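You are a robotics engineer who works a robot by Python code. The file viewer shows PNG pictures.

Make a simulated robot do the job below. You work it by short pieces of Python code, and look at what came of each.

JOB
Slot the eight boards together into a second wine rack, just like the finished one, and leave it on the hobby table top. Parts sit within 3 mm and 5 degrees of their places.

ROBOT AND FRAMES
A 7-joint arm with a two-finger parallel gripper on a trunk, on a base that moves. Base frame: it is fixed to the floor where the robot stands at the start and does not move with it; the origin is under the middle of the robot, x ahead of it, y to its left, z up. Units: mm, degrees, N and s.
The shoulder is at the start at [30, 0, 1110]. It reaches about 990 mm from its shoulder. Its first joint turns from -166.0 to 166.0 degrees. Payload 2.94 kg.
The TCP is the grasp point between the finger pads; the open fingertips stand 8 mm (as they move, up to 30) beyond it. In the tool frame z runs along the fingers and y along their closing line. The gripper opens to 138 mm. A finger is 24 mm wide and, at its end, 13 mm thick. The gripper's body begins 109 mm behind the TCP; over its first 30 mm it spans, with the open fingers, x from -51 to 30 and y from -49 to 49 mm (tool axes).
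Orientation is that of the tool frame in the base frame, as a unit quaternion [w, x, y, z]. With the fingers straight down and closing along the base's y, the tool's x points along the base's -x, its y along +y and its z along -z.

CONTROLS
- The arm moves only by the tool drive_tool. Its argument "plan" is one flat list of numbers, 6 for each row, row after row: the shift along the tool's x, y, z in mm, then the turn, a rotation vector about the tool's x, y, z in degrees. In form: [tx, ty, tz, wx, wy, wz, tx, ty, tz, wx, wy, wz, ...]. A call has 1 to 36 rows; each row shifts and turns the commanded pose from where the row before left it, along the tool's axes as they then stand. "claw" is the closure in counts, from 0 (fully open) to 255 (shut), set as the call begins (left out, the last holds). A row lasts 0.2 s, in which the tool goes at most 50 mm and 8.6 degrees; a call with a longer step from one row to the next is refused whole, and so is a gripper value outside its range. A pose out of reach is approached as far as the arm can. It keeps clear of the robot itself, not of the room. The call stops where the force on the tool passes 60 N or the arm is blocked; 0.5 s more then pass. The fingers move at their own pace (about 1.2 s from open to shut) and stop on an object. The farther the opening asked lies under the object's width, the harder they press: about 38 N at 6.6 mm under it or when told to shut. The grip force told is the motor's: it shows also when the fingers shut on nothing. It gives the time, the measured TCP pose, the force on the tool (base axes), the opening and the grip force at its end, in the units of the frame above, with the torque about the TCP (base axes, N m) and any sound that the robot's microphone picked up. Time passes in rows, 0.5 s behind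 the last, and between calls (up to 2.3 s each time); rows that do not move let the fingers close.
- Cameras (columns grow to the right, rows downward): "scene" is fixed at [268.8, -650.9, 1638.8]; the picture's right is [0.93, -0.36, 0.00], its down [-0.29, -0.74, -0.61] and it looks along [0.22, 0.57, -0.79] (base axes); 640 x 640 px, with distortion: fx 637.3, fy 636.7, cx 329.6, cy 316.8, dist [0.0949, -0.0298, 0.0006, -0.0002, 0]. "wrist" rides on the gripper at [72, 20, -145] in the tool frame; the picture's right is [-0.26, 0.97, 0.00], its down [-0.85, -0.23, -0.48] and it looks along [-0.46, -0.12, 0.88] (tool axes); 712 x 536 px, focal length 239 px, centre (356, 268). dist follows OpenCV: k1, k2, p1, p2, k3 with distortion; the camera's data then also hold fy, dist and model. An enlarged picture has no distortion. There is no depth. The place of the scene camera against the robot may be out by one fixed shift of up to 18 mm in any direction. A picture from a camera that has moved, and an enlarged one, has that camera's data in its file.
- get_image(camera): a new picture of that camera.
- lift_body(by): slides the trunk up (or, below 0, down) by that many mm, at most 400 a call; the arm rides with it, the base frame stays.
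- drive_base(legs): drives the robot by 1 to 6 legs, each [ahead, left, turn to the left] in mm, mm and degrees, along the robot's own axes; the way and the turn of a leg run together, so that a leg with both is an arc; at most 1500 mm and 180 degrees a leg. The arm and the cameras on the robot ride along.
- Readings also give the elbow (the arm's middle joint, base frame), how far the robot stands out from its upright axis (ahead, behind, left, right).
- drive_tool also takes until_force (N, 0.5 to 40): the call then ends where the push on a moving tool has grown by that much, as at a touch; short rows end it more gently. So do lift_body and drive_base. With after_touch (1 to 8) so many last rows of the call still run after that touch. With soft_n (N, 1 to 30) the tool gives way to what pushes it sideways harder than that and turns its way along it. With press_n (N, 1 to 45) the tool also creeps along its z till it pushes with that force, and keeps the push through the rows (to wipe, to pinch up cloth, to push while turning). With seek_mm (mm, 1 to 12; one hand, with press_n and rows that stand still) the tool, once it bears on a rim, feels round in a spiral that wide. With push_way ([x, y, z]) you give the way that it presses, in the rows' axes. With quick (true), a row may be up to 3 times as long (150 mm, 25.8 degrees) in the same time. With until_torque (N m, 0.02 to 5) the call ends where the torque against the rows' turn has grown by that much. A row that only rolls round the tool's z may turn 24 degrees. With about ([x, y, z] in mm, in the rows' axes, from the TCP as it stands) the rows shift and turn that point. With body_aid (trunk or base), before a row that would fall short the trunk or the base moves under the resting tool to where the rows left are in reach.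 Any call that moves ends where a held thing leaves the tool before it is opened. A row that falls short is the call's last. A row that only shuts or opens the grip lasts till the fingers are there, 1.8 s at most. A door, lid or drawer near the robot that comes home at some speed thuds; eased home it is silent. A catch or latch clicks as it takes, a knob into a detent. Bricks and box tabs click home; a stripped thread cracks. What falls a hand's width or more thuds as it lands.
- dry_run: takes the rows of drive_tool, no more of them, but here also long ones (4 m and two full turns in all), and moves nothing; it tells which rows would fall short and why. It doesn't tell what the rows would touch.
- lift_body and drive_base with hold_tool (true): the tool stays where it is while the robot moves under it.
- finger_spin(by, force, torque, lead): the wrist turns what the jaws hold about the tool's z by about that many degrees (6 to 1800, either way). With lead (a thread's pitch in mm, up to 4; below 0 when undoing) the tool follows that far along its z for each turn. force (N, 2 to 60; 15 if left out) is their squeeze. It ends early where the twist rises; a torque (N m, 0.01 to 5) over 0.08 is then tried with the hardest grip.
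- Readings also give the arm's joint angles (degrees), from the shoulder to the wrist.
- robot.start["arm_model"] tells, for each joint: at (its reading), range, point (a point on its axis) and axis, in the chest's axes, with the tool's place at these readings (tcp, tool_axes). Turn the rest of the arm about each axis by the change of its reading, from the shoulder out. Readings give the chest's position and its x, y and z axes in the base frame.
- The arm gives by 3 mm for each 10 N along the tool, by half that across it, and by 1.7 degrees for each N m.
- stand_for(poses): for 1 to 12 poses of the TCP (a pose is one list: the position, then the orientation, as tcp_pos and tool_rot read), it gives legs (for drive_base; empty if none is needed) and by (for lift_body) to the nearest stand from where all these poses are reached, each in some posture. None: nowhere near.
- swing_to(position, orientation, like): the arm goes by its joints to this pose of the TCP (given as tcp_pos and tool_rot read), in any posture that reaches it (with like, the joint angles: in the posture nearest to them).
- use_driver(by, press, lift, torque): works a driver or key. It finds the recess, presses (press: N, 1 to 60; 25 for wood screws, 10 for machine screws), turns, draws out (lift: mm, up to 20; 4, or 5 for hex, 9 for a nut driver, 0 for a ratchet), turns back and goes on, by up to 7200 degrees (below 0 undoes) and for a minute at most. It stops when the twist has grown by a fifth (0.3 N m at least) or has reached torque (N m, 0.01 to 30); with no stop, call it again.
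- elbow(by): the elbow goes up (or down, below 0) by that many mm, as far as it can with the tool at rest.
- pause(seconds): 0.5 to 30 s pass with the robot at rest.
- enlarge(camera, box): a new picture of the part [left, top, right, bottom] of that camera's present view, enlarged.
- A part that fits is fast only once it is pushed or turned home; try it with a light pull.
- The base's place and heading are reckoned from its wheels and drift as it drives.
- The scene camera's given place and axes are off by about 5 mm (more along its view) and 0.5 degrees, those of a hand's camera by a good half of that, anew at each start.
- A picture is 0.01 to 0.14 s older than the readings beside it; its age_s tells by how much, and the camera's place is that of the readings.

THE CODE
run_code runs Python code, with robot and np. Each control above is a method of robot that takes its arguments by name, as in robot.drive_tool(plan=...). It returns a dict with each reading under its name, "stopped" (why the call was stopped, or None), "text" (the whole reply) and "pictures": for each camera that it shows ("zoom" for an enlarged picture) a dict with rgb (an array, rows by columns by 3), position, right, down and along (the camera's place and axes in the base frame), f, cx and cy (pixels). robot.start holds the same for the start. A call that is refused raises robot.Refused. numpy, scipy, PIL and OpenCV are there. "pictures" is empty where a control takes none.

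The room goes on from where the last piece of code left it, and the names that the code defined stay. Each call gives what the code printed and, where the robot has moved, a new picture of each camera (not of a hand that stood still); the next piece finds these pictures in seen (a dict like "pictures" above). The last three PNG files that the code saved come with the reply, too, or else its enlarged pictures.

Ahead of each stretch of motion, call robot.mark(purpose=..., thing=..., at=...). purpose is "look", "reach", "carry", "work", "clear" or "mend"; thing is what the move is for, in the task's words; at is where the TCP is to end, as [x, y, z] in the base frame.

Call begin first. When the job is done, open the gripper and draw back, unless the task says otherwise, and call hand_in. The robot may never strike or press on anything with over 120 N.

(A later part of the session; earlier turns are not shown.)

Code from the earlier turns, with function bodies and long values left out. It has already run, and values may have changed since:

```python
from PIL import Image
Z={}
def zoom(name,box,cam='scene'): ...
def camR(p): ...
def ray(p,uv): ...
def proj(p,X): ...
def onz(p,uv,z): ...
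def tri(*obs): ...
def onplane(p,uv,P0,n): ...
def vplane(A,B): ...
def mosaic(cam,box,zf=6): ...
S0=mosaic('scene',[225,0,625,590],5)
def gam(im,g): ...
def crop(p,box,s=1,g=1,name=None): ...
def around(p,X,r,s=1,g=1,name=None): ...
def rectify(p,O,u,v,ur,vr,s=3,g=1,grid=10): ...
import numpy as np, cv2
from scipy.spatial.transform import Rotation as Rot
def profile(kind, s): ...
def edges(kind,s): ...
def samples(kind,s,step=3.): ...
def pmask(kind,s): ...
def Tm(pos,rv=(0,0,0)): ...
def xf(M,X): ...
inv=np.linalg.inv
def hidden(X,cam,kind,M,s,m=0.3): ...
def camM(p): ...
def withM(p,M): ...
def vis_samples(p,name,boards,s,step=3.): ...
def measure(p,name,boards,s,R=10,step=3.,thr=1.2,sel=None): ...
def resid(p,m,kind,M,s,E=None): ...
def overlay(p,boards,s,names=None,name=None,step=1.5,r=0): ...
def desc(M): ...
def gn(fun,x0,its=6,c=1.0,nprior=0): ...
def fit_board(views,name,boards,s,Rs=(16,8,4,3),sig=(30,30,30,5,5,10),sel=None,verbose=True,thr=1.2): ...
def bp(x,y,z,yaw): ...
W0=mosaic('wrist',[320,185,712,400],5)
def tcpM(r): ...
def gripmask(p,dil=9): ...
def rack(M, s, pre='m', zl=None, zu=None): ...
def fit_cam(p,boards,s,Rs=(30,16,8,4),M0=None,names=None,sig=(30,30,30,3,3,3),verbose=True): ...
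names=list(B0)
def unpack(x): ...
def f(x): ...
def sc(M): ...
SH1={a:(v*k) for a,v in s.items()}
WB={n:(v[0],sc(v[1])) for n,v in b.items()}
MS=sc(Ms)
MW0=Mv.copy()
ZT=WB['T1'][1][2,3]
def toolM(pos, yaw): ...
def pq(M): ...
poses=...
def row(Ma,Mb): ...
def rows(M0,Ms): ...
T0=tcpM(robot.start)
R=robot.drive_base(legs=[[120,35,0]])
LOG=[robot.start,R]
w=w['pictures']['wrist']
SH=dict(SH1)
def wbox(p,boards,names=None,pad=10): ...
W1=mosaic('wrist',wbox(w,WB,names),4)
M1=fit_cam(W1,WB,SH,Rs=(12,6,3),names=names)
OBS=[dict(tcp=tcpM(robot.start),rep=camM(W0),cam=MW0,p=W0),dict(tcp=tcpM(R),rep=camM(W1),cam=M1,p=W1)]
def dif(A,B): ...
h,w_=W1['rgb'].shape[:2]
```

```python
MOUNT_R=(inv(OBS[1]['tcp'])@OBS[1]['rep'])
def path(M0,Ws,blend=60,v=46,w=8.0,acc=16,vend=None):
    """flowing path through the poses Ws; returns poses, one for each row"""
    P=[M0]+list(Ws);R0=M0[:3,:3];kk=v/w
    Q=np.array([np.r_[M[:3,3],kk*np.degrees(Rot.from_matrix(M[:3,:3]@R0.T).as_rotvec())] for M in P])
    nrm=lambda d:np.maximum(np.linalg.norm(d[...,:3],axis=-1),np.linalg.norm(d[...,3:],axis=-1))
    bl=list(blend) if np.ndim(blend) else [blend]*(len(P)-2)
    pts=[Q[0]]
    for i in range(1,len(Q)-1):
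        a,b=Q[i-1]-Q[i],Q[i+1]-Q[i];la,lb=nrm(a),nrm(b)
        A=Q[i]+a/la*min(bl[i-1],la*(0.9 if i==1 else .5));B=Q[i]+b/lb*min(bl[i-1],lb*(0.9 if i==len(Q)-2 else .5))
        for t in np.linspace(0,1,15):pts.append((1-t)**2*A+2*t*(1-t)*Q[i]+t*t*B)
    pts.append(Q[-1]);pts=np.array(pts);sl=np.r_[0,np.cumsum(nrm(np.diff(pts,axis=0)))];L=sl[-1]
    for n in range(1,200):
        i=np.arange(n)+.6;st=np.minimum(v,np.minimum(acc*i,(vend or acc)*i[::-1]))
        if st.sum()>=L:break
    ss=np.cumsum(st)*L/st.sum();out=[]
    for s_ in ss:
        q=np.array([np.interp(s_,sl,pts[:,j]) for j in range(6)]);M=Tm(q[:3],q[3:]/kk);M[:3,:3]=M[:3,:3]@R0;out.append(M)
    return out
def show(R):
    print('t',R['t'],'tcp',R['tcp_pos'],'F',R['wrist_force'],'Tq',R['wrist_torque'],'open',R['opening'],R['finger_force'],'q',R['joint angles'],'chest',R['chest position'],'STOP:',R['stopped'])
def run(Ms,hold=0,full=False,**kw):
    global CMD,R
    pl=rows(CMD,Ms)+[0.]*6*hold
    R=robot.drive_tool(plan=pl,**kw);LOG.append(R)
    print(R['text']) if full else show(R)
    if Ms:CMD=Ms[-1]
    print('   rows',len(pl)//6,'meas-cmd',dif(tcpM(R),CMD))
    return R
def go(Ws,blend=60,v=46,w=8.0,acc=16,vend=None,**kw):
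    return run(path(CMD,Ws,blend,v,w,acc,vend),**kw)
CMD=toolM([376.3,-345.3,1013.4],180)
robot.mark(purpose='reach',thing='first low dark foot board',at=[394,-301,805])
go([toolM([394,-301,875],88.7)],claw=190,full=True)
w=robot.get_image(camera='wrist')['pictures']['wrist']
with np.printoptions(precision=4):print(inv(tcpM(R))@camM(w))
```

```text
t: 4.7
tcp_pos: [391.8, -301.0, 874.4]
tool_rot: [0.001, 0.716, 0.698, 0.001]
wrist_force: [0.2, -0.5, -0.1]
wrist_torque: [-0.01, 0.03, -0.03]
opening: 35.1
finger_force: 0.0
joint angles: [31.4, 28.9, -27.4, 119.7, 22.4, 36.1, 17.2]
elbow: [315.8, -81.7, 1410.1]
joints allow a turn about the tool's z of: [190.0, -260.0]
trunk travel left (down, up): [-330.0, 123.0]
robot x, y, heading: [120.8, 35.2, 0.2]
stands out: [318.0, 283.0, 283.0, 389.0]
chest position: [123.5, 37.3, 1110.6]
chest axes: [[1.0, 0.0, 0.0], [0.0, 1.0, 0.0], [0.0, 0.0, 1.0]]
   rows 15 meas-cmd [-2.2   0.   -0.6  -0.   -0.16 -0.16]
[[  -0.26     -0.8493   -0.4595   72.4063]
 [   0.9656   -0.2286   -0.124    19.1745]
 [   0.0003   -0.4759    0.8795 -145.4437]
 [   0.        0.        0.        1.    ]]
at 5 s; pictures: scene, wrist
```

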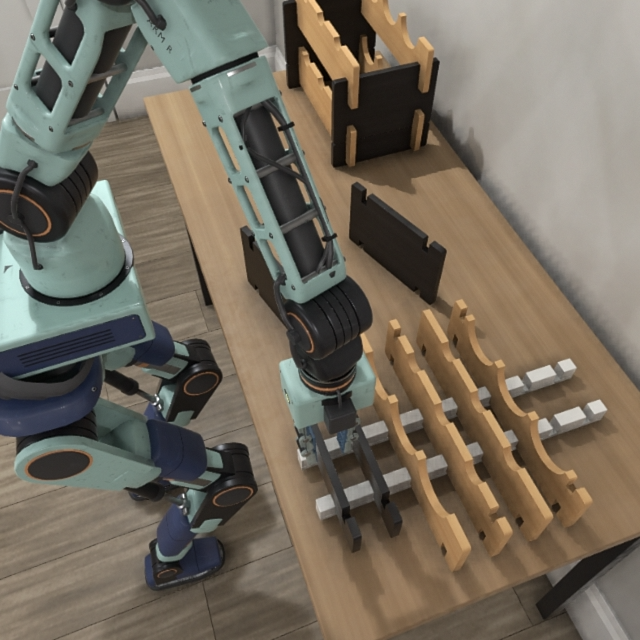

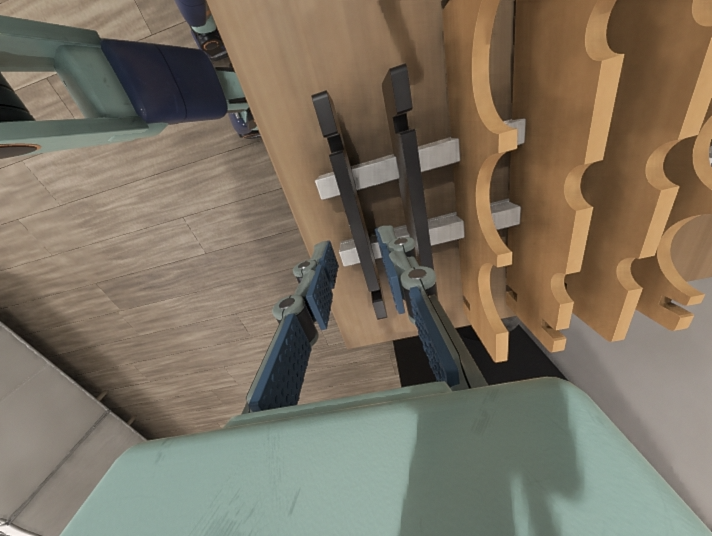

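```python
stand=['F1','F2','RBU','RSL','RSU','RBL']
W2=mosaic('wrist',wbox(w,WB,stand),4);W2['mask']=gripmask(W2)
M2=fit_cam(W2,WB,SH,Rs=(20,10,5,3),names=stand)
OBS.append(dict(tcp=tcpM(R),rep=camM(W2),cam=M2,p=W2))
for o in OBS:print(dif(o['cam'],o['rep']))
h,w_=W2['rgb'].shape[:2]
overlay(crop(withM(W2,M2),[0,0,w_,h],0.7,0.7),WB,SH,names=stand,name='o1.png')
f1=robot.enlarge(camera='wrist',box=[275,210,445,338])['pictures']['zoom'];Image.fromarray(gam(f1['rgb'],.8)).resize((1424,1072),Image.BICUBIC).save('o2.png')
f2=robot.enlarge(camera='scene',box=[272,380,382,490])['pictures']['zoom'];Image.fromarray(f2['rgb']).save('o3.png')
```

```text
cam d [-0.71  0.37  0.11 -0.15  0.12 -0.14] med 0.27 1764 sd [0.09 0.14 0.1  0.03 0.02 0.02]
[ 0.91 -0.17 -0.06  0.01 -0.05  0.2 ]
[-1.72 -2.76 -0.23  0.1  -0.06  0.26]
[-0.79 -0.16  0.07 -0.15  0.01  0.18]
at 5 s; pictures: o1.png, o2.png, o3.png
```

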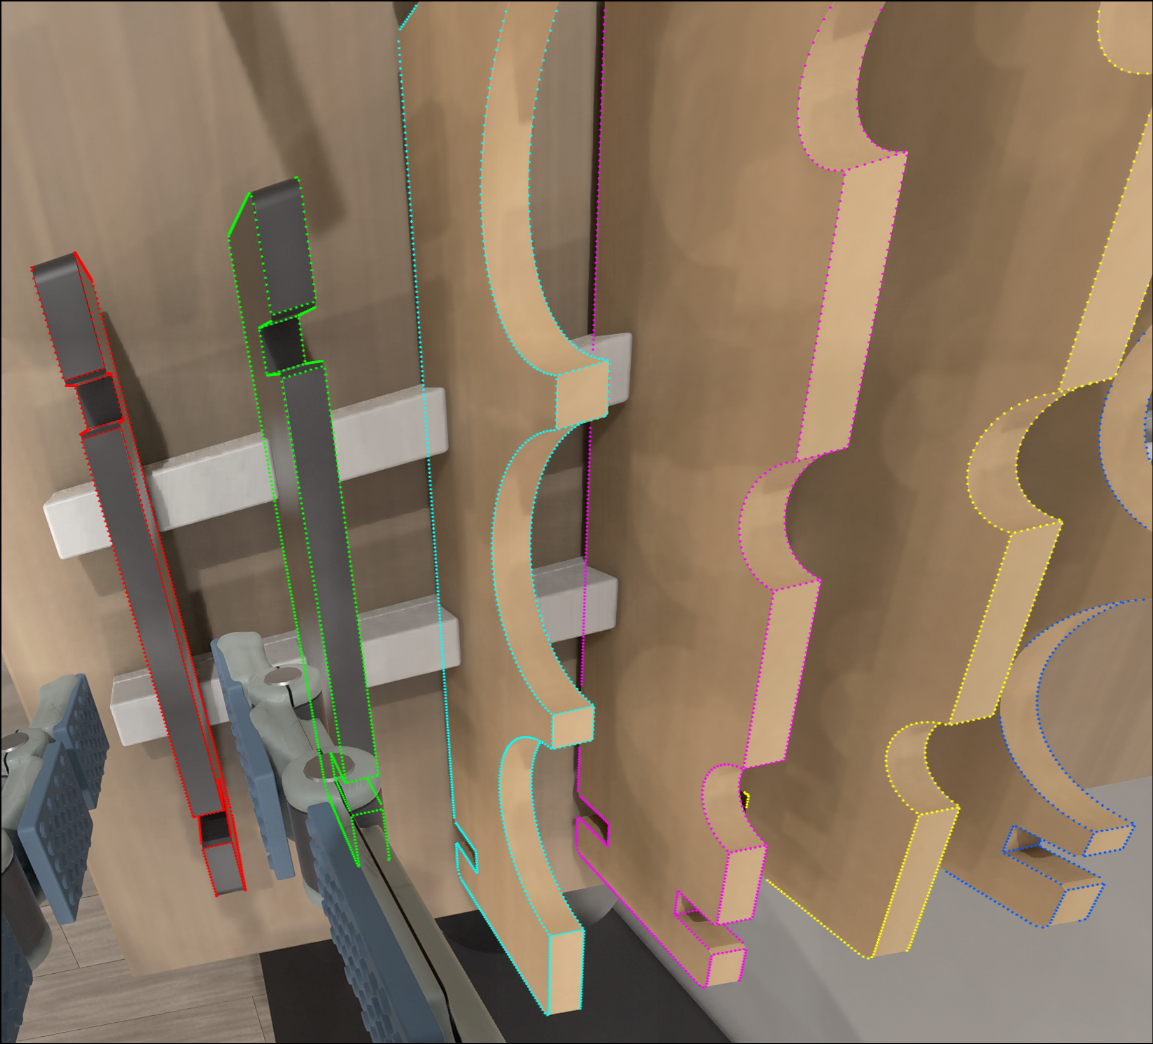

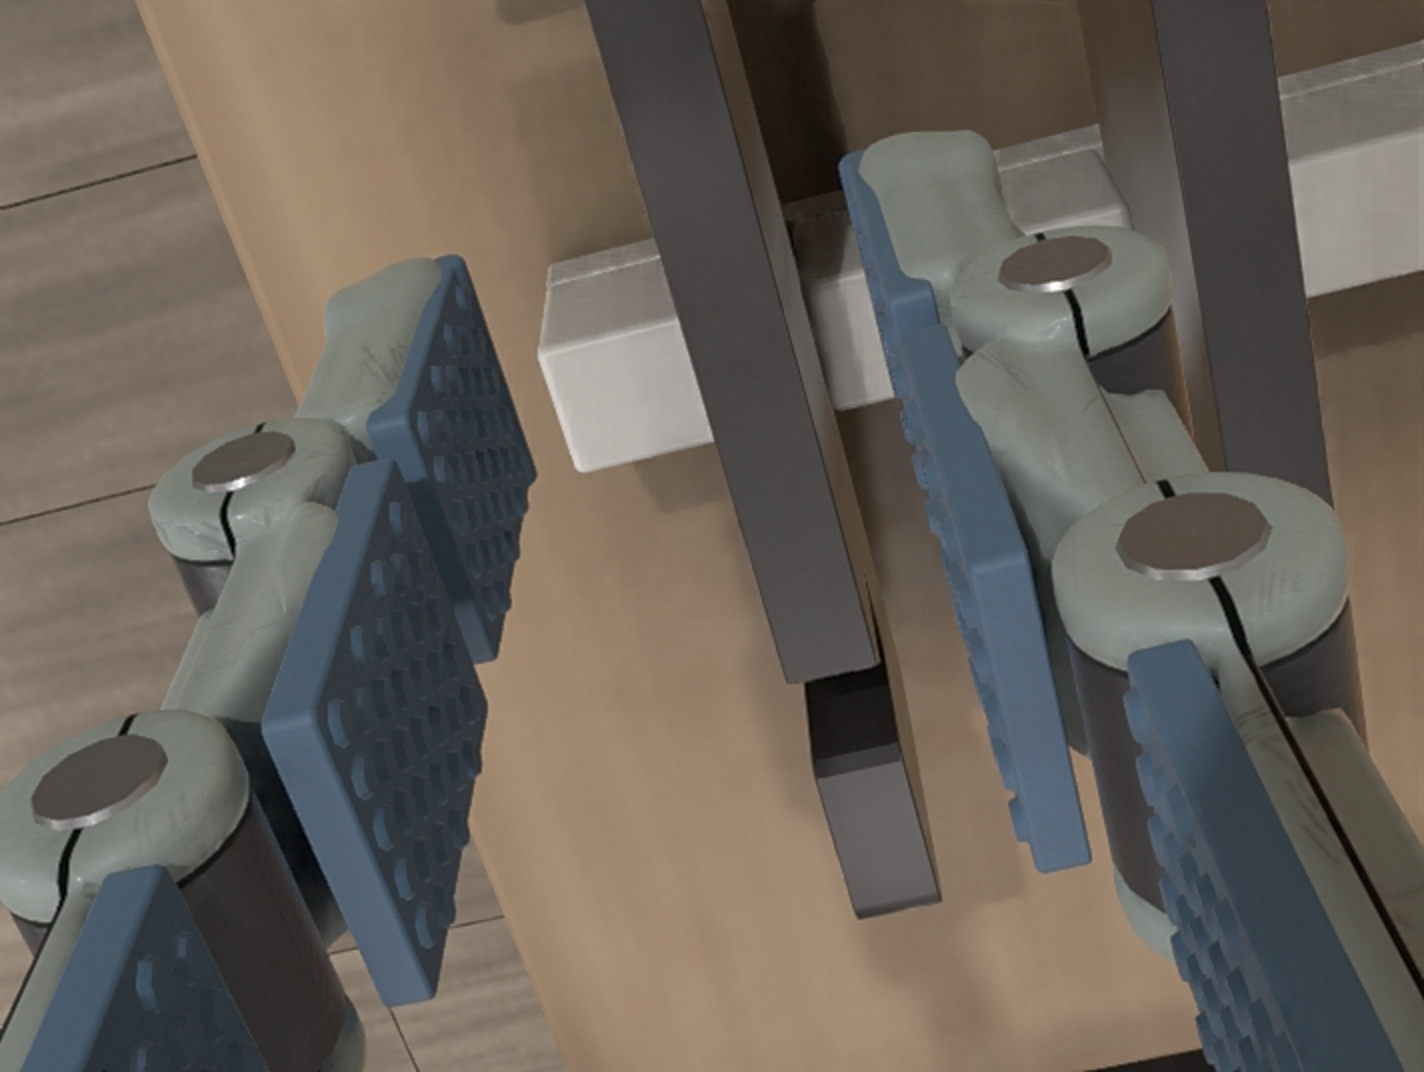

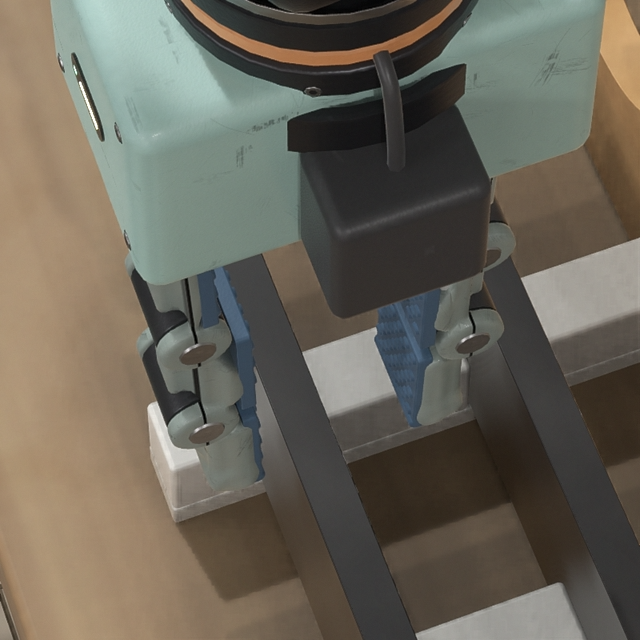

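```python
MOUNT=np.eye(4);MOUNT[:3,:3]=Rot.from_matrix([(inv(o['tcp'])@o['rep'])[:3,:3] for o in OBS]).mean().as_matrix();MOUNT[:3,3]=np.mean([(inv(o['tcp'])@o['rep'])[:3,3] for o in OBS],0)
ft=withM(f1,MOUNT)
for nm,uv,y in [('L tip+x',(461,256),-17.5),('L tip-x',(537,476),-17.5),('L base+x',(407,420),-17.5),('L base-x',(495,658),-17.5),('Lm tip+x',(393,461),-17.5),('Lm base+x',(310,716),-17.5),('Lm base-x',(432,997),-17.5)]:
    print(nm,onplane(ft,np.array(uv)/2,[0,y,0],[0,1,0]))
for nm,uv,x in [('L tip',(461,256),12),('R tip',(838,160),12),('L base',(407,420),12),('R base',(890,295),12),('Lm',(310,716),12),('Rm',(970,572),12),('Lm-',(432,997),-12),('Rm-',(1036,871),-12),('L tip-',(537,476),-12)]:
    print(nm,onplane(ft,np.array(uv)/2,[x,0,0],[1,0,0]))
fw=withM(f1,M2);fs=withM(f2,MS);Tt=M2@inv(MOUNT)
X,e=tri((fw,(537/2,476/2)),(fs,(263,478)));print(xf(inv(Tt),X),e)
print(xf(inv(Tt),onz(fs,(411,427),X[2])))
```

```text
L tip+x [ 12.6  -17.5   25.14]
L tip-x [-10.95 -17.5   25.04]
L base+x [ 14.33 -17.5  -11.7 ]
L base-x [ -7.37 -17.5  -12.1 ]
Lm tip+x [ 14.73 -17.5  -19.02]
Lm base+x [ 16.2 -17.5 -52.6]
Lm base-x [ -5.36 -17.5  -52.67]
L tip [ 12.   -17.87  26.83]
R tip [12.   17.77 26.52]
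L base [ 12.   -18.96  -6.43]
R base [12.   19.48 -5.49]
Lm [ 12.   -20.21 -45.79]
Rm [ 12.    20.24 -46.62]
Lm- [-12.   -20.62 -44.86]
Rm- [-12.    19.98 -44.93]
L tip- [-12.   -17.96  27.16]
[-11.84 -18.11  26.98] [np.float64(0.20265397527883997), np.float64(0.20265397527877163)]
[-11.81  18.02  27.05]
at 5 s; pictures: none, as the robot has not moved
```

```python
print('tool by vision - cmd',dif(Tt,CMD),' - meas',dif(Tt,tcpM(R)))
def grasp(M,h,u=0):
    return M@Tm([u,0,h],[180,0,0])
Tg=grasp(WB['F1'][1],50);print(dif(Tg,Tt))
tgt=toolM(CMD[:3,3]+dif(Tg,Tt)[:3],88.7+dif(Tg,Tt)[5])
go([tgt],v=30)
run([],hold=1,claw=255,full=True)
```

```text
tool by vision - cmd [-3.09 -1.7  -0.35 -0.14 -0.1   0.16]  - meas [-0.89 -1.7   0.25 -0.14  0.06  0.32]
[  1.33  -0.72 -75.45   0.14   0.09  -0.01]
t 6.1 tcp [393.9, -302.5, 800.7] F [-0.4, 0.6, -0.2] Tq [0.0, -0.03, -0.01] open 35.1 0.0 q [37.1, 38.7, -20.4, 119.2, 29.0, 26.9, 11.7] chest [123.5, 37.2, 1110.6] STOP: None
   rows 5 meas-cmd [-1.43 -0.78  1.15  0.08 -0.08  0.09]
t: 7.1
tcp_pos: [393.9, -302.4, 800.6]
tool_rot: [-0.001, 0.715, 0.7, 0.002]
wrist_force: [0.1, 0.5, 0.0]
mean force: [0.04, -0.13, 0.22]
wrist_torque: [0.01, 0.01, 0.01]
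opening: 12.2
finger_force: 37.4
joint angles: [37.2, 38.7, -20.3, 119.2, 29.0, 26.8, 11.6]
elbow: [346.1, -124.5, 1370.9]
joints allow a turn about the tool's z of: [190.0, -260.0]
trunk travel left (down, up): [-330.0, 123.0]
robot x, y, heading: [120.8, 35.2, 0.2]
stands out: [321.0, 283.0, 283.0, 390.0]
chest position: [123.5, 37.2, 1110.6]
chest axes: [[1.0, 0.0, 0.0], [0.0, 1.0, 0.0], [0.0, 0.0, 1.0]]
   rows 1 meas-cmd [-1.43 -0.68  1.05  0.24 -0.08  0.09]
at 7 s; pictures: scene, wrist
```

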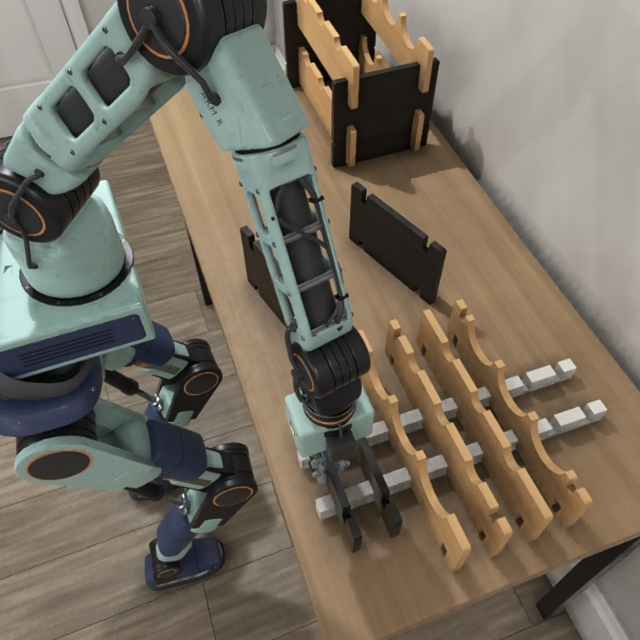

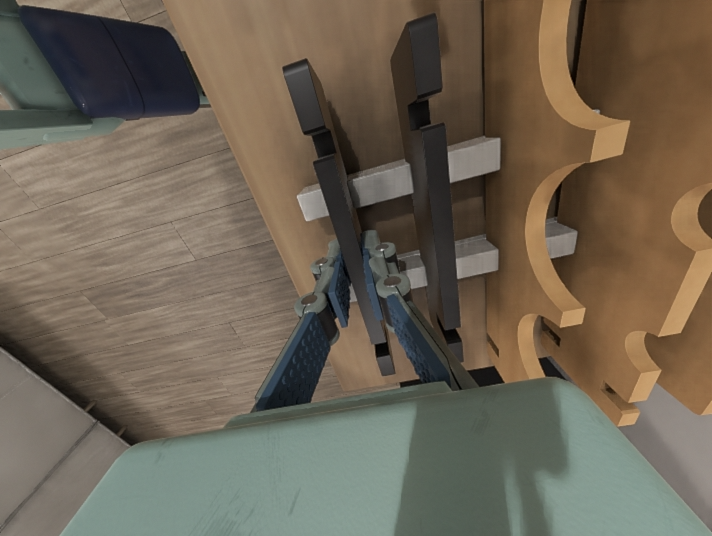

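```python
AM=robot.start['arm_model']
def fk(R=None,q=None,chest=None):
    q=np.array(R['joint angles']) if q is None else q;M=np.eye(4)
    for a,p,d in zip(AM['axis'],AM['point'],q-np.array(AM['at'])):
        M=M@Tm(p)@Tm([0,0,0],np.array(a)/np.linalg.norm(a)*d)@Tm(-np.array(p))
    E=np.eye(4);E[:3,:3]=np.array(AM['tool_axes']).T;E[:3,3]=AM['tcp']
    return Tm(R['chest position'] if chest is None else chest)@M@E
for r_ in LOG:print('fk-meas',dif(fk(r_),tcpM(r_)))
OBS[2]['cmd']=toolM([394,-301,875],88.7)
def wview(boards,names,zf=4):
    w=robot.get_image(camera='wrist')['pictures']['wrist']
    W=mosaic('wrist',wbox(w,boards,names),zf);W['mask']=gripmask(W);W['_g']=(255*(W['rgb']/255.)**0.7).astype(np.float32)
    return W
def locate(static,extra=(),boards=None,zf=4,Rs=(20,10,5,3)):
    global Tt
    boards=boards or WB
    W=wview(boards,list(static)+list(extra),zf)
    M=fit_cam(W,boards,SH,Rs=Rs,names=static,M0=Tm([-1,-1,0])@camM(W),sig=(5,5,5,.6,.6,.6))
    OBS.append(dict(tcp=tcpM(R),rep=camM(W),cam=M,p=W,cmd=CMD.copy(),R=R));Tt=M@inv(MOUNT)
    print('cam-rep',dif(M,camM(W)),'\ntool-cmd',dif(Tt,CMD),'tool-meas',dif(Tt,tcpM(R)),'mount',(inv(tcpM(R))@camM(W))[:3,3])
    return withM(W,M)
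def sview(boards,names,zf=5,pad=8):
    s0=withM(Z['s0'],MS);U=np.vstack([vis_samples(s0,n,{n:boards[n]},SH,10)[4] for n in names])
    S=mosaic('scene',[max(0,U[:,0].min()-pad),max(0,U[:,1].min()-pad),min(640,U[:,0].max()+pad),min(640,U[:,1].max()+pad)],zf)
    S=withM(S,MS);S['mask']=gripmask(S);S['_g']=(255*(S['rgb']/255.)**0.7).astype(np.float32);return S
def ov(p,boards,names,fn,size=1100,g=0.7):
    h,w=p['rgb'].shape[:2];overlay(crop(p,[0,0,w,h],min(1.3,size/max(h,w)),g),boards,SH,names=names,name=fn)
def ingrip(M,T=None):
    G=inv(Tt if T is None else T)@M;D=G@Tm([0,0,0],[180,0,0]);print('in grip',D[:3,3],np.degrees(Rot.from_matrix(D[:3,:3]).as_rotvec()));return G
W3=locate(stand[1:],['F1']);S3=sview(WB,['F1','F2'])
fit_board([W3],'F1',WB,SH);fit_board([S3],'F2',WB,SH,Rs=(6,3))
WB['F1']=('foot',fit_board([W3,S3],'F1',WB,SH,Rs=(8,4,3)));G=ingrip(WB['F1'][1])
ov(W3,WB,stand,'o1.png')
```

```text
fk-meas [ 1.   -0.78  0.24  0.12  0.01 -0.07]
fk-meas [ 0.7   0.62 -0.46  0.12  0.01 -0.07]
fk-meas [ 2.33  0.12  1.13 -0.1  -0.05  0.08]
fk-meas [ 2.    1.14 -0.01 -0.01  0.03 -0.07]
fk-meas [ 2.16  0.75 -0.04 -0.22 -0.02  0.  ]
cam d [-1.36 -0.11  0.05 -0.1   0.08 -0.14] med 0.36 890 sd [0.1  0.13 0.09 0.03 0.03 0.03]
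cam-rep [-2.29 -0.55 -0.09 -0.1   0.02  0.16] 
tool-cmd [-2.42 -2.21  0.41 -0.1  -0.02  0.33] tool-meas [-0.99 -1.53 -0.65 -0.34  0.06  0.23] mount [  73.47   20.66 -144.46]
F1 pos [ 392.74 -303.49  749.2 ] yaw 88.80 pitch(about thickness) 0.07 lean 0.43 | d [-0.06 -0.49  0.    0.44  0.07 -0.06] n [(267, 267)] med 0.26 sd [0.16 0.09 0.28 0.11 0.21 0.03]
F2 pos [ 450.78 -303.95  747.12] yaw 88.83 pitch(about thickness) 0.03 lean -0.01 | d [ 0.63 -0.52 -2.07  0.    0.03 -0.02] n [(210, 309)] med 0.25 sd [1.21 0.63 2.92 0.21 0.45 0.15]
F1 pos [ 392.74 -303.48  749.18] yaw 88.79 pitch(about thickness) 0.06 lean 0.41 | d [-0.04 -0.49 -0.02  0.42  0.06 -0.06] n [(267, 267), (161, 180)] med 0.26 sd [0.15 0.08 0.25 0.09 0.19 0.03]
in grip [ 0.54 -0.19 50.78] [0.43 0.04 0.23]
at 7 s; pictures: o1.png
```

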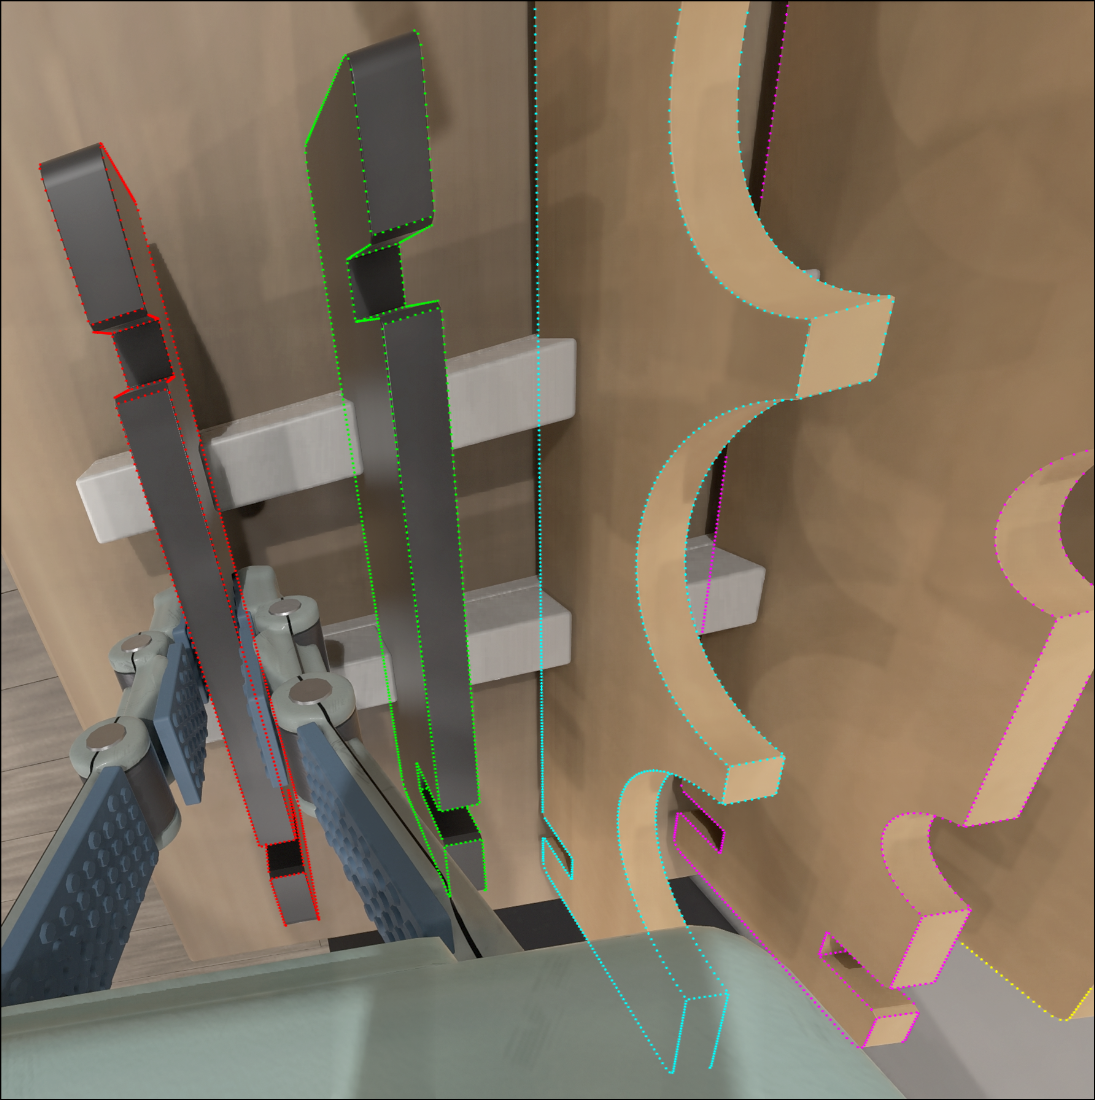

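```python
RK=bp(485,400,ZT,-1.1);NEW=rack(RK,SH,'n')
OFF=np.array([-2.6,-2.0,0.1]);OFFY=0.25
def yawof(M):return np.degrees(np.arctan2(M[1,0],M[0,0]))
def up(M,dz):return Tm([0,0,dz])@M
def atz(M,z):return up(M,z-M[2,3])
def w2c(T):
    return toolM(T[:3,3]-OFF,yawof(T)-OFFY)
FLIP=Tm([0,0,0],[0,0,180])
goal=NEW['nF2'][1]@FLIP;tp=w2c(goal@inv(G));print(tp[:3,3],yawof(tp))
Ws=[atz(CMD,972),toolM([485,130,972],140),up(tp,90),up(tp,12)]
P=path(CMD,Ws,[70,200,55]);print(len(P),robot.dry_run(plan=rows(CMD,P))['text'])
def cloud(kind,step=6):
    I,t=samples(kind,SH,step);A,B=edges(kind,SH);return A[I]+(B-A)[I]*t[:,None]
def boxdist(X,kind,M):
    V,_=profile(kind,SH);lo=np.array([V[:,0].min(),-6,0]);hi=np.array([V[:,0].max(),6,V[:,1].max()])
    x=xf(inv(M),X);return np.linalg.norm(np.maximum(0,np.maximum(lo-x,x-hi)),axis=1).min()
HAND=np.array([[x,y,z] for x in(-15,15) for y,z in[(-31,29),(31,29),(-18,29),(18,29),(-40,-10),(40,-10),(-45,-55),(45,-55)]]+[[x,y,-109] for x in(-51,0,30) for y in(-49,0,49)]+[[100,y,-125] for y in(0,50)],float)
def clearance(P,held=None,G=None,skip=()):
    Q=[CMD]+P;out={}
    X0=HAND if held is None else np.vstack([HAND,xf(G,cloud(WB[held][0]))])
    for i in range(len(P)):
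        d=np.array(row(Q[i],Q[i+1]))
        for t in(.25,.5,.75,1):
            X=xf(Q[i]@Tm(d[:3]*t,d[3:]*t),X0)
            for n,(k_,M) in WB.items():
                if n==held or n in skip:continue
                c=boxdist(X,k_,M)
                if c<out.get(n,(70,0))[0]:out[n]=(round(float(c),1),i)
    print('clearance',out,'of',len(P));return min([v[0] for v in out.values()]+[70])
if clearance(P,'F1',G)>5:
    robot.mark(purpose='carry',thing='first low dark foot board',at=list(map(float,tp[:3,3])))
    run(P,full=True)
```

```text
[490.98 551.78 792.23] 178.87836345365338
27 every row is in reach
clearance {'F2': (9.3, 0), 'RBU': (64.5, 0), 'T1': (36.4, 12), 'T2': (43.5, 16), 'mT1': (65.9, 20)} of 27
t: 13.0
tcp_pos: [489.6, 551.4, 804.1]
tool_rot: [-0.002, 0.012, 1.0, -0.002]
wrist_force: [-1.3, 0.4, 0.6]
wrist_torque: [0.02, 0.01, 0.05]
opening: 12.2
finger_force: 38.3
joint angles: [-50.4, 58.8, 11.1, 70.8, -12.0, 51.7, 65.2]
elbow: [353.4, 292.2, 1266.7]
joints allow a turn about the tool's z of: [140.0, -260.0]
trunk travel left (down, up): [-330.0, 123.0]
robot x, y, heading: [120.8, 35.2, 0.2]
stands out: [420.0, 283.0, 567.0, 283.0]
chest position: [123.5, 37.2, 1110.6]
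chest axes: [[1.0, 0.0, 0.0], [0.0, 1.0, 0.0], [0.0, 0.0, 1.0]]
   rows 27 meas-cmd [-1.38 -0.38 -0.13 -0.23  0.23 -0.25]
at 13 s; pictures: scene, wrist
```

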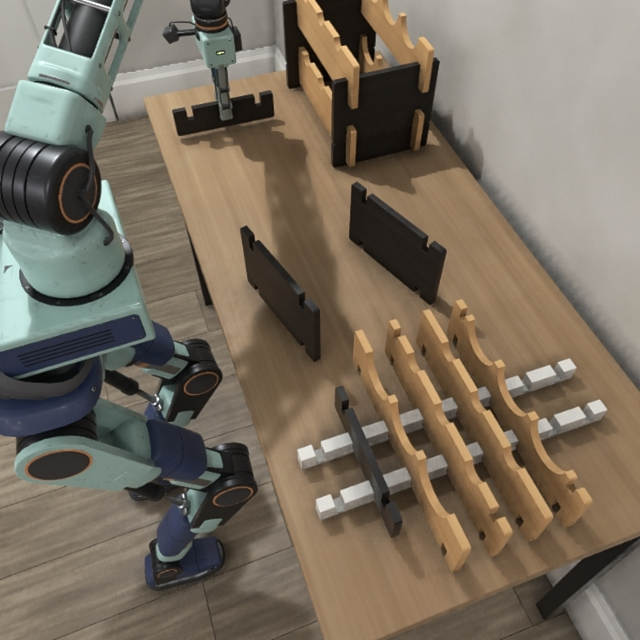

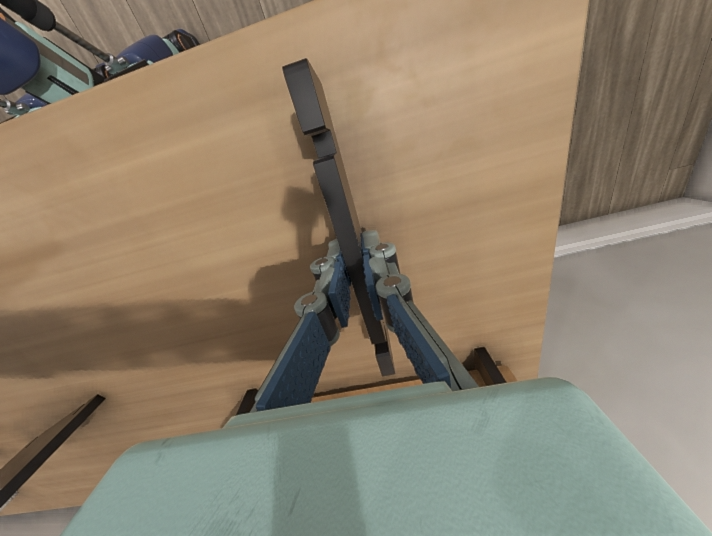

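```python
run([up(CMD,-d) for d in (4.5,8.5,11.5,13)],hold=2,until_force=5,full=True)
WB['F1']=('foot',goal);S4=sview(WB,['F1'],6)
Mf=fit_board([S4],'F1',WB,SH,sig=(10,10,.1,2,2,2))
WB['F1']=('foot',Mf);ov(S4,WB,['F1'],'o1.png');print('tool-cmd',dif(Mf@inv(G),CMD))
```

```text
t: 14.4
tcp_pos: [489.4, 550.2, 792.2]
tool_rot: [0.0, 0.009, 1.0, 0.001]
wrist_force: [0.9, 1.0, 1.4]
mean force: [-0.34, 0.33, 1.8]
wrist_torque: [0.05, -0.01, 0.02]
opening: 12.2
finger_force: 37.7
joint angles: [-50.4, 59.9, 11.0, 71.0, -12.2, 50.2, 64.8]
elbow: [358.3, 297.3, 1263.1]
joints allow a turn about the tool's z of: [140.0, -260.0]
trunk travel left (down, up): [-330.0, 123.0]
robot x, y, heading: [120.8, 35.2, 0.2]
stands out: [420.0, 283.0, 566.0, 283.0]
chest position: [123.4, 37.1, 1110.6]
chest axes: [[1.0, 0.0001, 0.0001], [-0.0001, 1.0, 0.0001], [-0.0001, -0.0001, 1.0]]
   rows 6 meas-cmd [-1.58 -1.58  0.97  0.11 -0.    0.09]
F1 pos [487.79 550.18 741.55] yaw 179.15 pitch(about thickness) -0.11 lean -0.64 | d [ 0.09 -0.21 -0.   -0.64 -0.11  0.25] n [(332, 340)] med 0.18 sd [0.19 0.27 0.1  0.29 0.24 0.31]
tool-cmd [-2.6  -2.35  1.09  1.07  0.05  0.5 ]
at 14 s; pictures: scene, wrist, o1.png
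```

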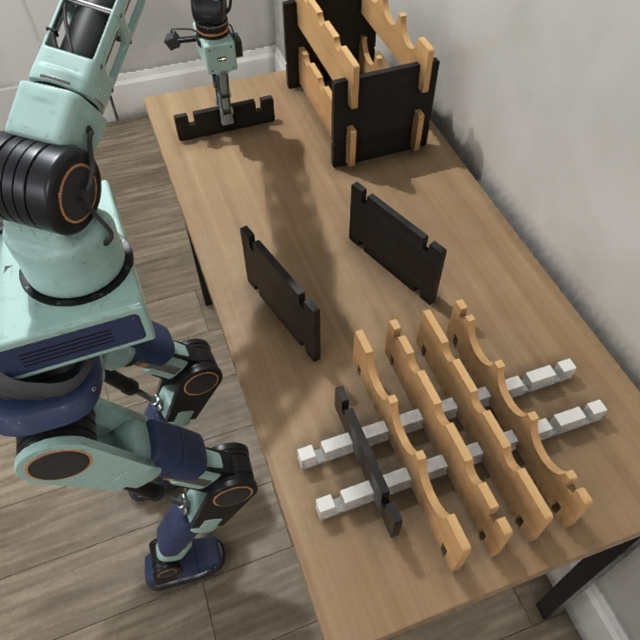

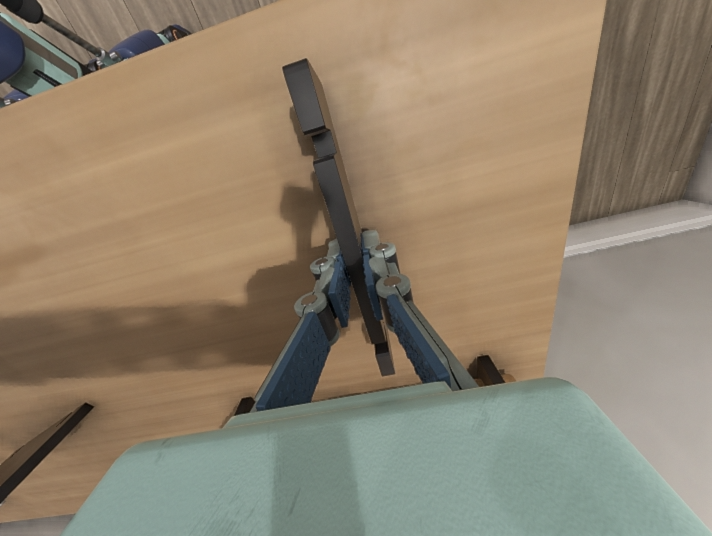

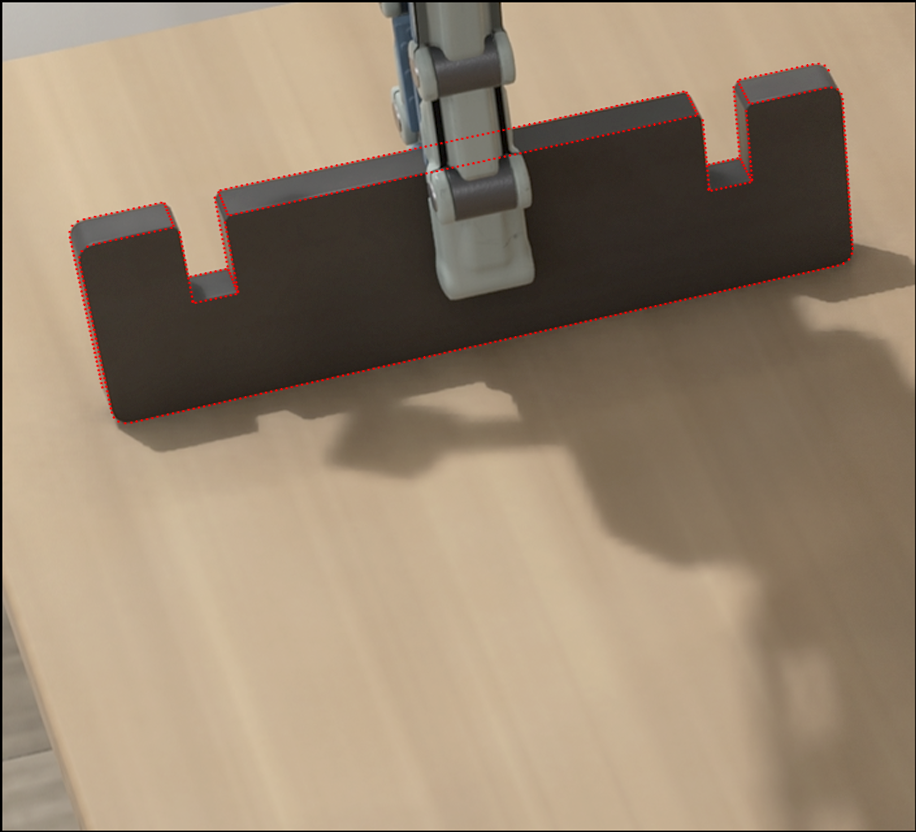

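```python
print('knuckles',[onplane(ft,np.array(uv)/2,[12,0,0],[1,0,0]) for uv in [(1170,280),(1348,560),(990,140)]])
OFF=np.array([-2.55,-2.2,0.3]);OFFY=0.3
def mark(p,thing,M):robot.mark(purpose=p,thing=thing,at=[round(float(v),1) for v in M[:3,3]])
mark('clear','first low dark foot board',up(CMD,80))
run([],hold=1,claw=198)
tg=w2c(grasp(WB['F2'][1],50.5))
P=path(CMD,[atz(CMD,890),toolM([495,260,945],150),toolM([470,-180,945],98),atz(tg,905),tg],[45,150,60,40])
if clearance(P)>3:
    mark('reach','second low dark foot board',tg);run(P)
    W=locate(stand[1:]);print('grasp error',dif(Tt,grasp(WB['F2'][1],50.5)))
    S5=sview(WB,['F1'],6);WB['F1']=('foot',fit_board([S5],'F1',WB,SH,sig=(10,10,.01,.01,.01,2)))
```

```text
knuckles [array([ 12.  ,  38.75, -14.74]), array([ 12.  ,  39.7 , -53.94]), array([12.  , 30.98, 21.76])]
t 15.2 tcp [489.1, 551.7, 790.2] F [0.0, 0.5, -0.5] Tq [0.0, 0.01, -0.05] open 31.3 0.0 q [-50.4, 60.0, 11.0, 71.0, -12.3, 50.2, 64.8] chest [123.5, 37.2, 1110.6] STOP: None
   rows 1 meas-cmd [-1.88 -0.08 -1.03  0.    0.    0.2 ]
clearance {'F1': (9.7, 1), 'T1': (35.3, 16), 'RBU': (9.5, 25), 'F2': (9.4, 23), 'RSL': (64.3, 25)} of 26
t 20.9 tcp [450.8, -300.0, 800.3] F [-0.3, 0.1, 0.1] Tq [0.0, -0.04, 0.0] open 31.3 0.1 q [33.1, 41.5, -18.7, 112.2, 24.8, 30.2, 22.3] chest [123.4, 37.3, 1110.6] STOP: None
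   rows 26 meas-cmd [-1.98  2.38  0.9  -0.16  0.   -0.  ]
cam d [-0.51 -0.4   0.24 -0.21  0.2  -0.25] med 0.36 1051 sd [0.08 0.09 0.06 0.03 0.02 0.02]
cam-rep [-1.42 -0.63 -0.4  -0.22  0.01  0.31] 
tool-cmd [-3.2  -0.41  0.   -0.19  0.08  0.28] tool-meas [-1.22 -2.78 -0.9  -0.03  0.08  0.29] mount [  71.51   19.58 -144.9 ]
grasp error [-0.65  1.79 -0.3  -0.19  0.09 -0.02]
F1 pos [487.84 549.6  741.55] yaw 179.26 pitch(about thickness) -0.11 lean -0.64 | d [-0.06  0.58 -0.   -0.    0.    0.11] n [(199, 203)] med 0.25 sd [0.14 0.27 0.01 0.01 0.01 0.26]
at 21 s; pictures: scene, wrist, 132_zoom.png, 133_zoom.png, 134_zoom.png
```

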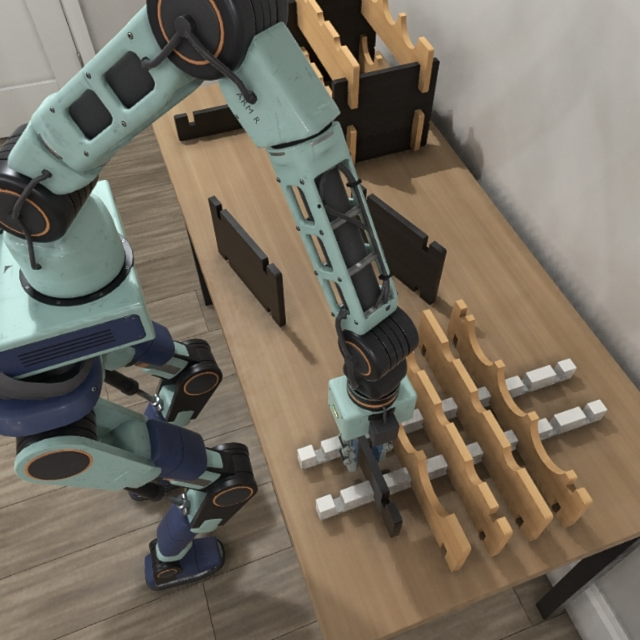

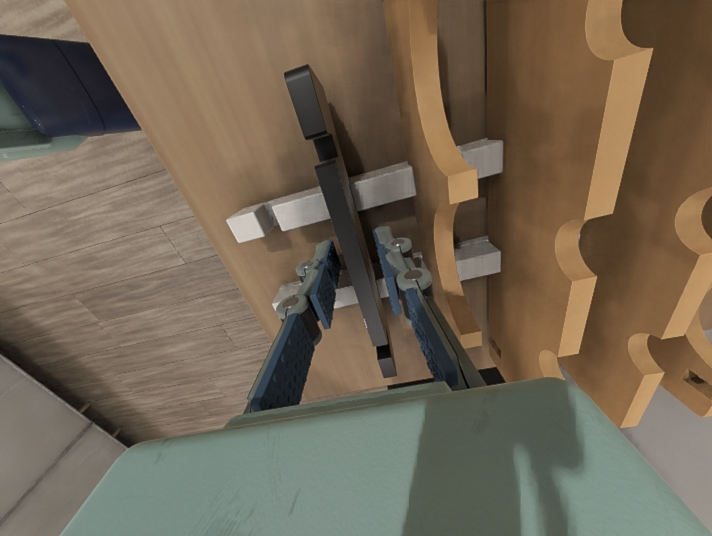

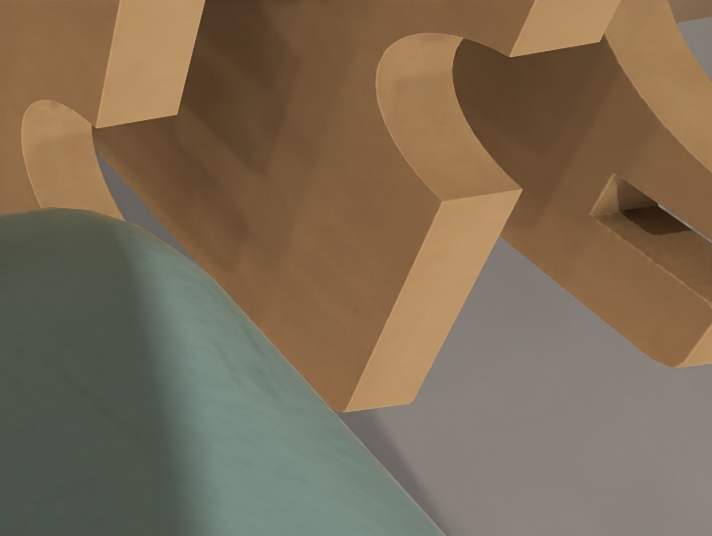

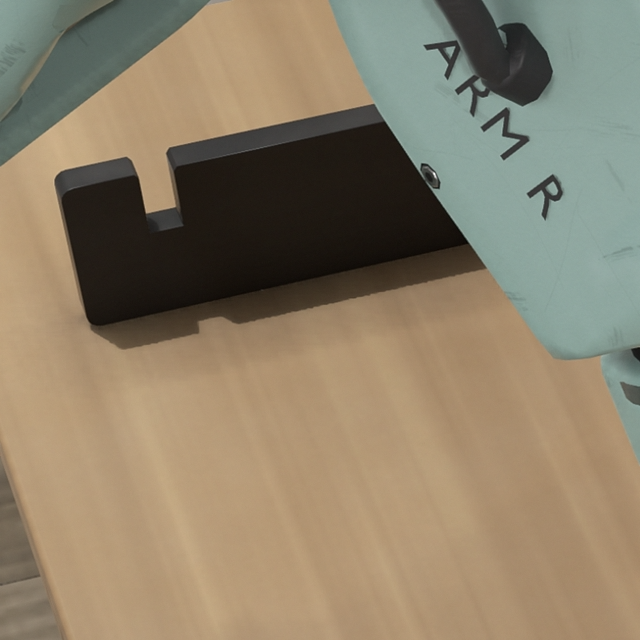

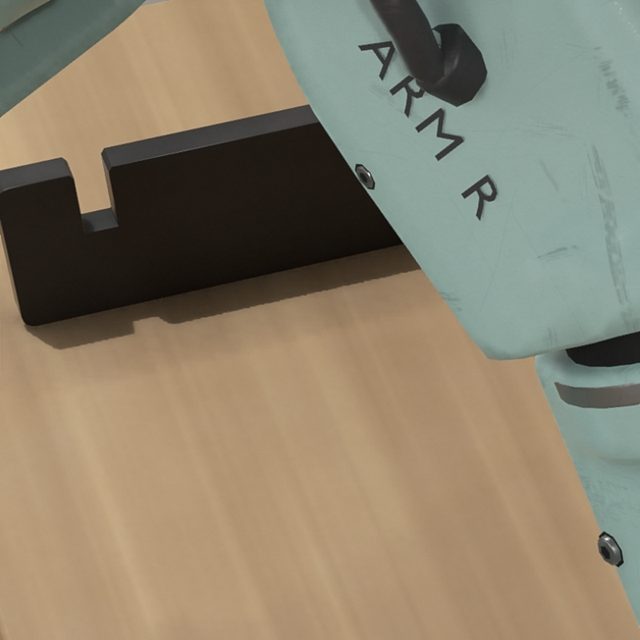

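```python
print(R['text'])
S6=withM(mosaic('scene',[195,180,300,340],6),MS);S6['mask']=gripmask(S6)
s1=withM(seen['scene'],MS)
A=onz(s1,(216.5,252),ZT);B=onz(s1,(280,326),ZT);u,n=vplane(A,B);print(A,B,np.linalg.norm(A-B))
T1old=WB['T1'][1];c=(A+B)/2-n*6
WB['T1']=('tall',bp(c[0],c[1],ZT,np.degrees(np.arctan2(-u[1],-u[0]))))
WB['T1']=('tall',fit_board([S6],'T1',WB,SH,sig=(10,10,.01,.01,.01,3)))
print('moved',dif(WB['T1'][1],T1old));ov(S6,WB,['T1'],'o1.png')
WB['F1']=('foot',bp(*WB['F1'][1][:3,3],yawof(WB['F1'][1])));WB['F1']=('foot',fit_board([S5],'F1',WB,SH,sig=(10,10,.01,.01,.01,2)))
S7=sview(WB,['T2','RBU','RSL','RSU','RBL','mT1'],4)
for n in ['T2','RBU','RSL','RSU','RBL','mT1']:fit_board([S7],n,WB,SH,sig=(10,10,.01,.01,.01,3),Rs=(8,3))
```

```text
t: 20.9
tcp_pos: [450.8, -300.0, 800.3]
tool_rot: [0.001, 0.716, 0.698, -0.001]
wrist_force: [-0.3, 0.1, 0.1]
wrist_torque: [0.0, -0.04, 0.0]
opening: 31.3
finger_force: 0.1
joint angles: [33.1, 41.5, -18.7, 112.2, 24.8, 30.2, 22.3]
elbow: [366.0, -120.0, 1358.3]
joints allow a turn about the tool's z of: [180.0, -270.0]
trunk travel left (down, up): [-330.0, 123.0]
robot x, y, heading: [120.8, 35.2, 0.2]
stands out: [378.0, 283.0, 283.0, 389.0]
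chest position: [123.4, 37.3, 1110.6]
chest axes: [[1.0, 0.0, 0.0001], [0.0, 1.0, -0.0001], [-0.0001, 0.0001, 1.0]]
[363.45 200.64 741.56] [418.87  -8.85 741.56] 216.69562766013328
T1 pos [398.23  94.18 741.56] yaw 103.51 pitch(about thickness) 0.00 lean 0.00 | d [-3.47 -0.39 -0.    0.    0.   -1.31] n [(432, 434)] med 0.24 sd [0.17 0.07 0.01 0.01 0.01 0.04]
moved [-29.99  88.82  -0.    -0.     0.     0.11]
F1 pos [487.91 549.08 741.55] yaw 179.17 pitch(about thickness) -0.00 lean -0.00 | d [-0.08  0.52 -0.   -0.   -0.   -0.09] n [(199, 203)] med 0.51 sd [0.14 0.34 0.01 0.01 0.01 0.31]
T2 pos [653.76  40.68 741.56] yaw 109.23 pitch(about thickness) 0.00 lean -0.00 | d [ 0.09  0.09 -0.   -0.    0.    0.12] n [(307, 356)] med 0.26 sd [0.2  0.15 0.01 0.01 0.01 0.14]
RBU pos [ 508.29 -305.62  749.2 ] yaw 88.86 pitch(about thickness) 0.00 lean -0.01 | d [ 0.12  0.01  0.   -0.    0.   -0.  ] n [(399, 540)] med 0.17 sd [0.13 0.11 0.01 0.01 0.01 0.06]
RSL pos [ 566.24 -306.85  749.2 ] yaw 88.86 pitch(about thickness) 0.00 lean -0.00 | d [ 0.06  0.02  0.   -0.    0.   -0.  ] n [(414, 535)] med 0.20 sd [0.12 0.09 0.01 0.01 0.01 0.05]
RSU pos [ 624.23 -308.03  749.2 ] yaw 88.86 pitch(about thickness) 0.00 lean -0.01 | d [ 0.06  0.01  0.   -0.    0.    0.  ] n [(464, 510)] med 0.16 sd [0.12 0.07 0.01 0.01 0.01 0.03]
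RBL pos [ 682.22 -309.19  749.2 ] yaw 88.85 pitch(about thickness) 0.00 lean -0.02 | d [ 0.04  0.03 -0.   -0.    0.    0.  ] n [(620, 646)] med 0.13 sd [0.1  0.07 0.01 0.01 0.01 0.03]
mT1 pos [770.56 349.72 801.61] yaw -1.12 pitch(about thickness) 0.00 lean 0.00 | d [-0.03  0.26 -0.    0.    0.    0.01] n [(183, 183)] med 0.11 sd [0.24 0.23 0.01 0.01 0.01 0.17]
at 21 s; pictures: o1.png
```

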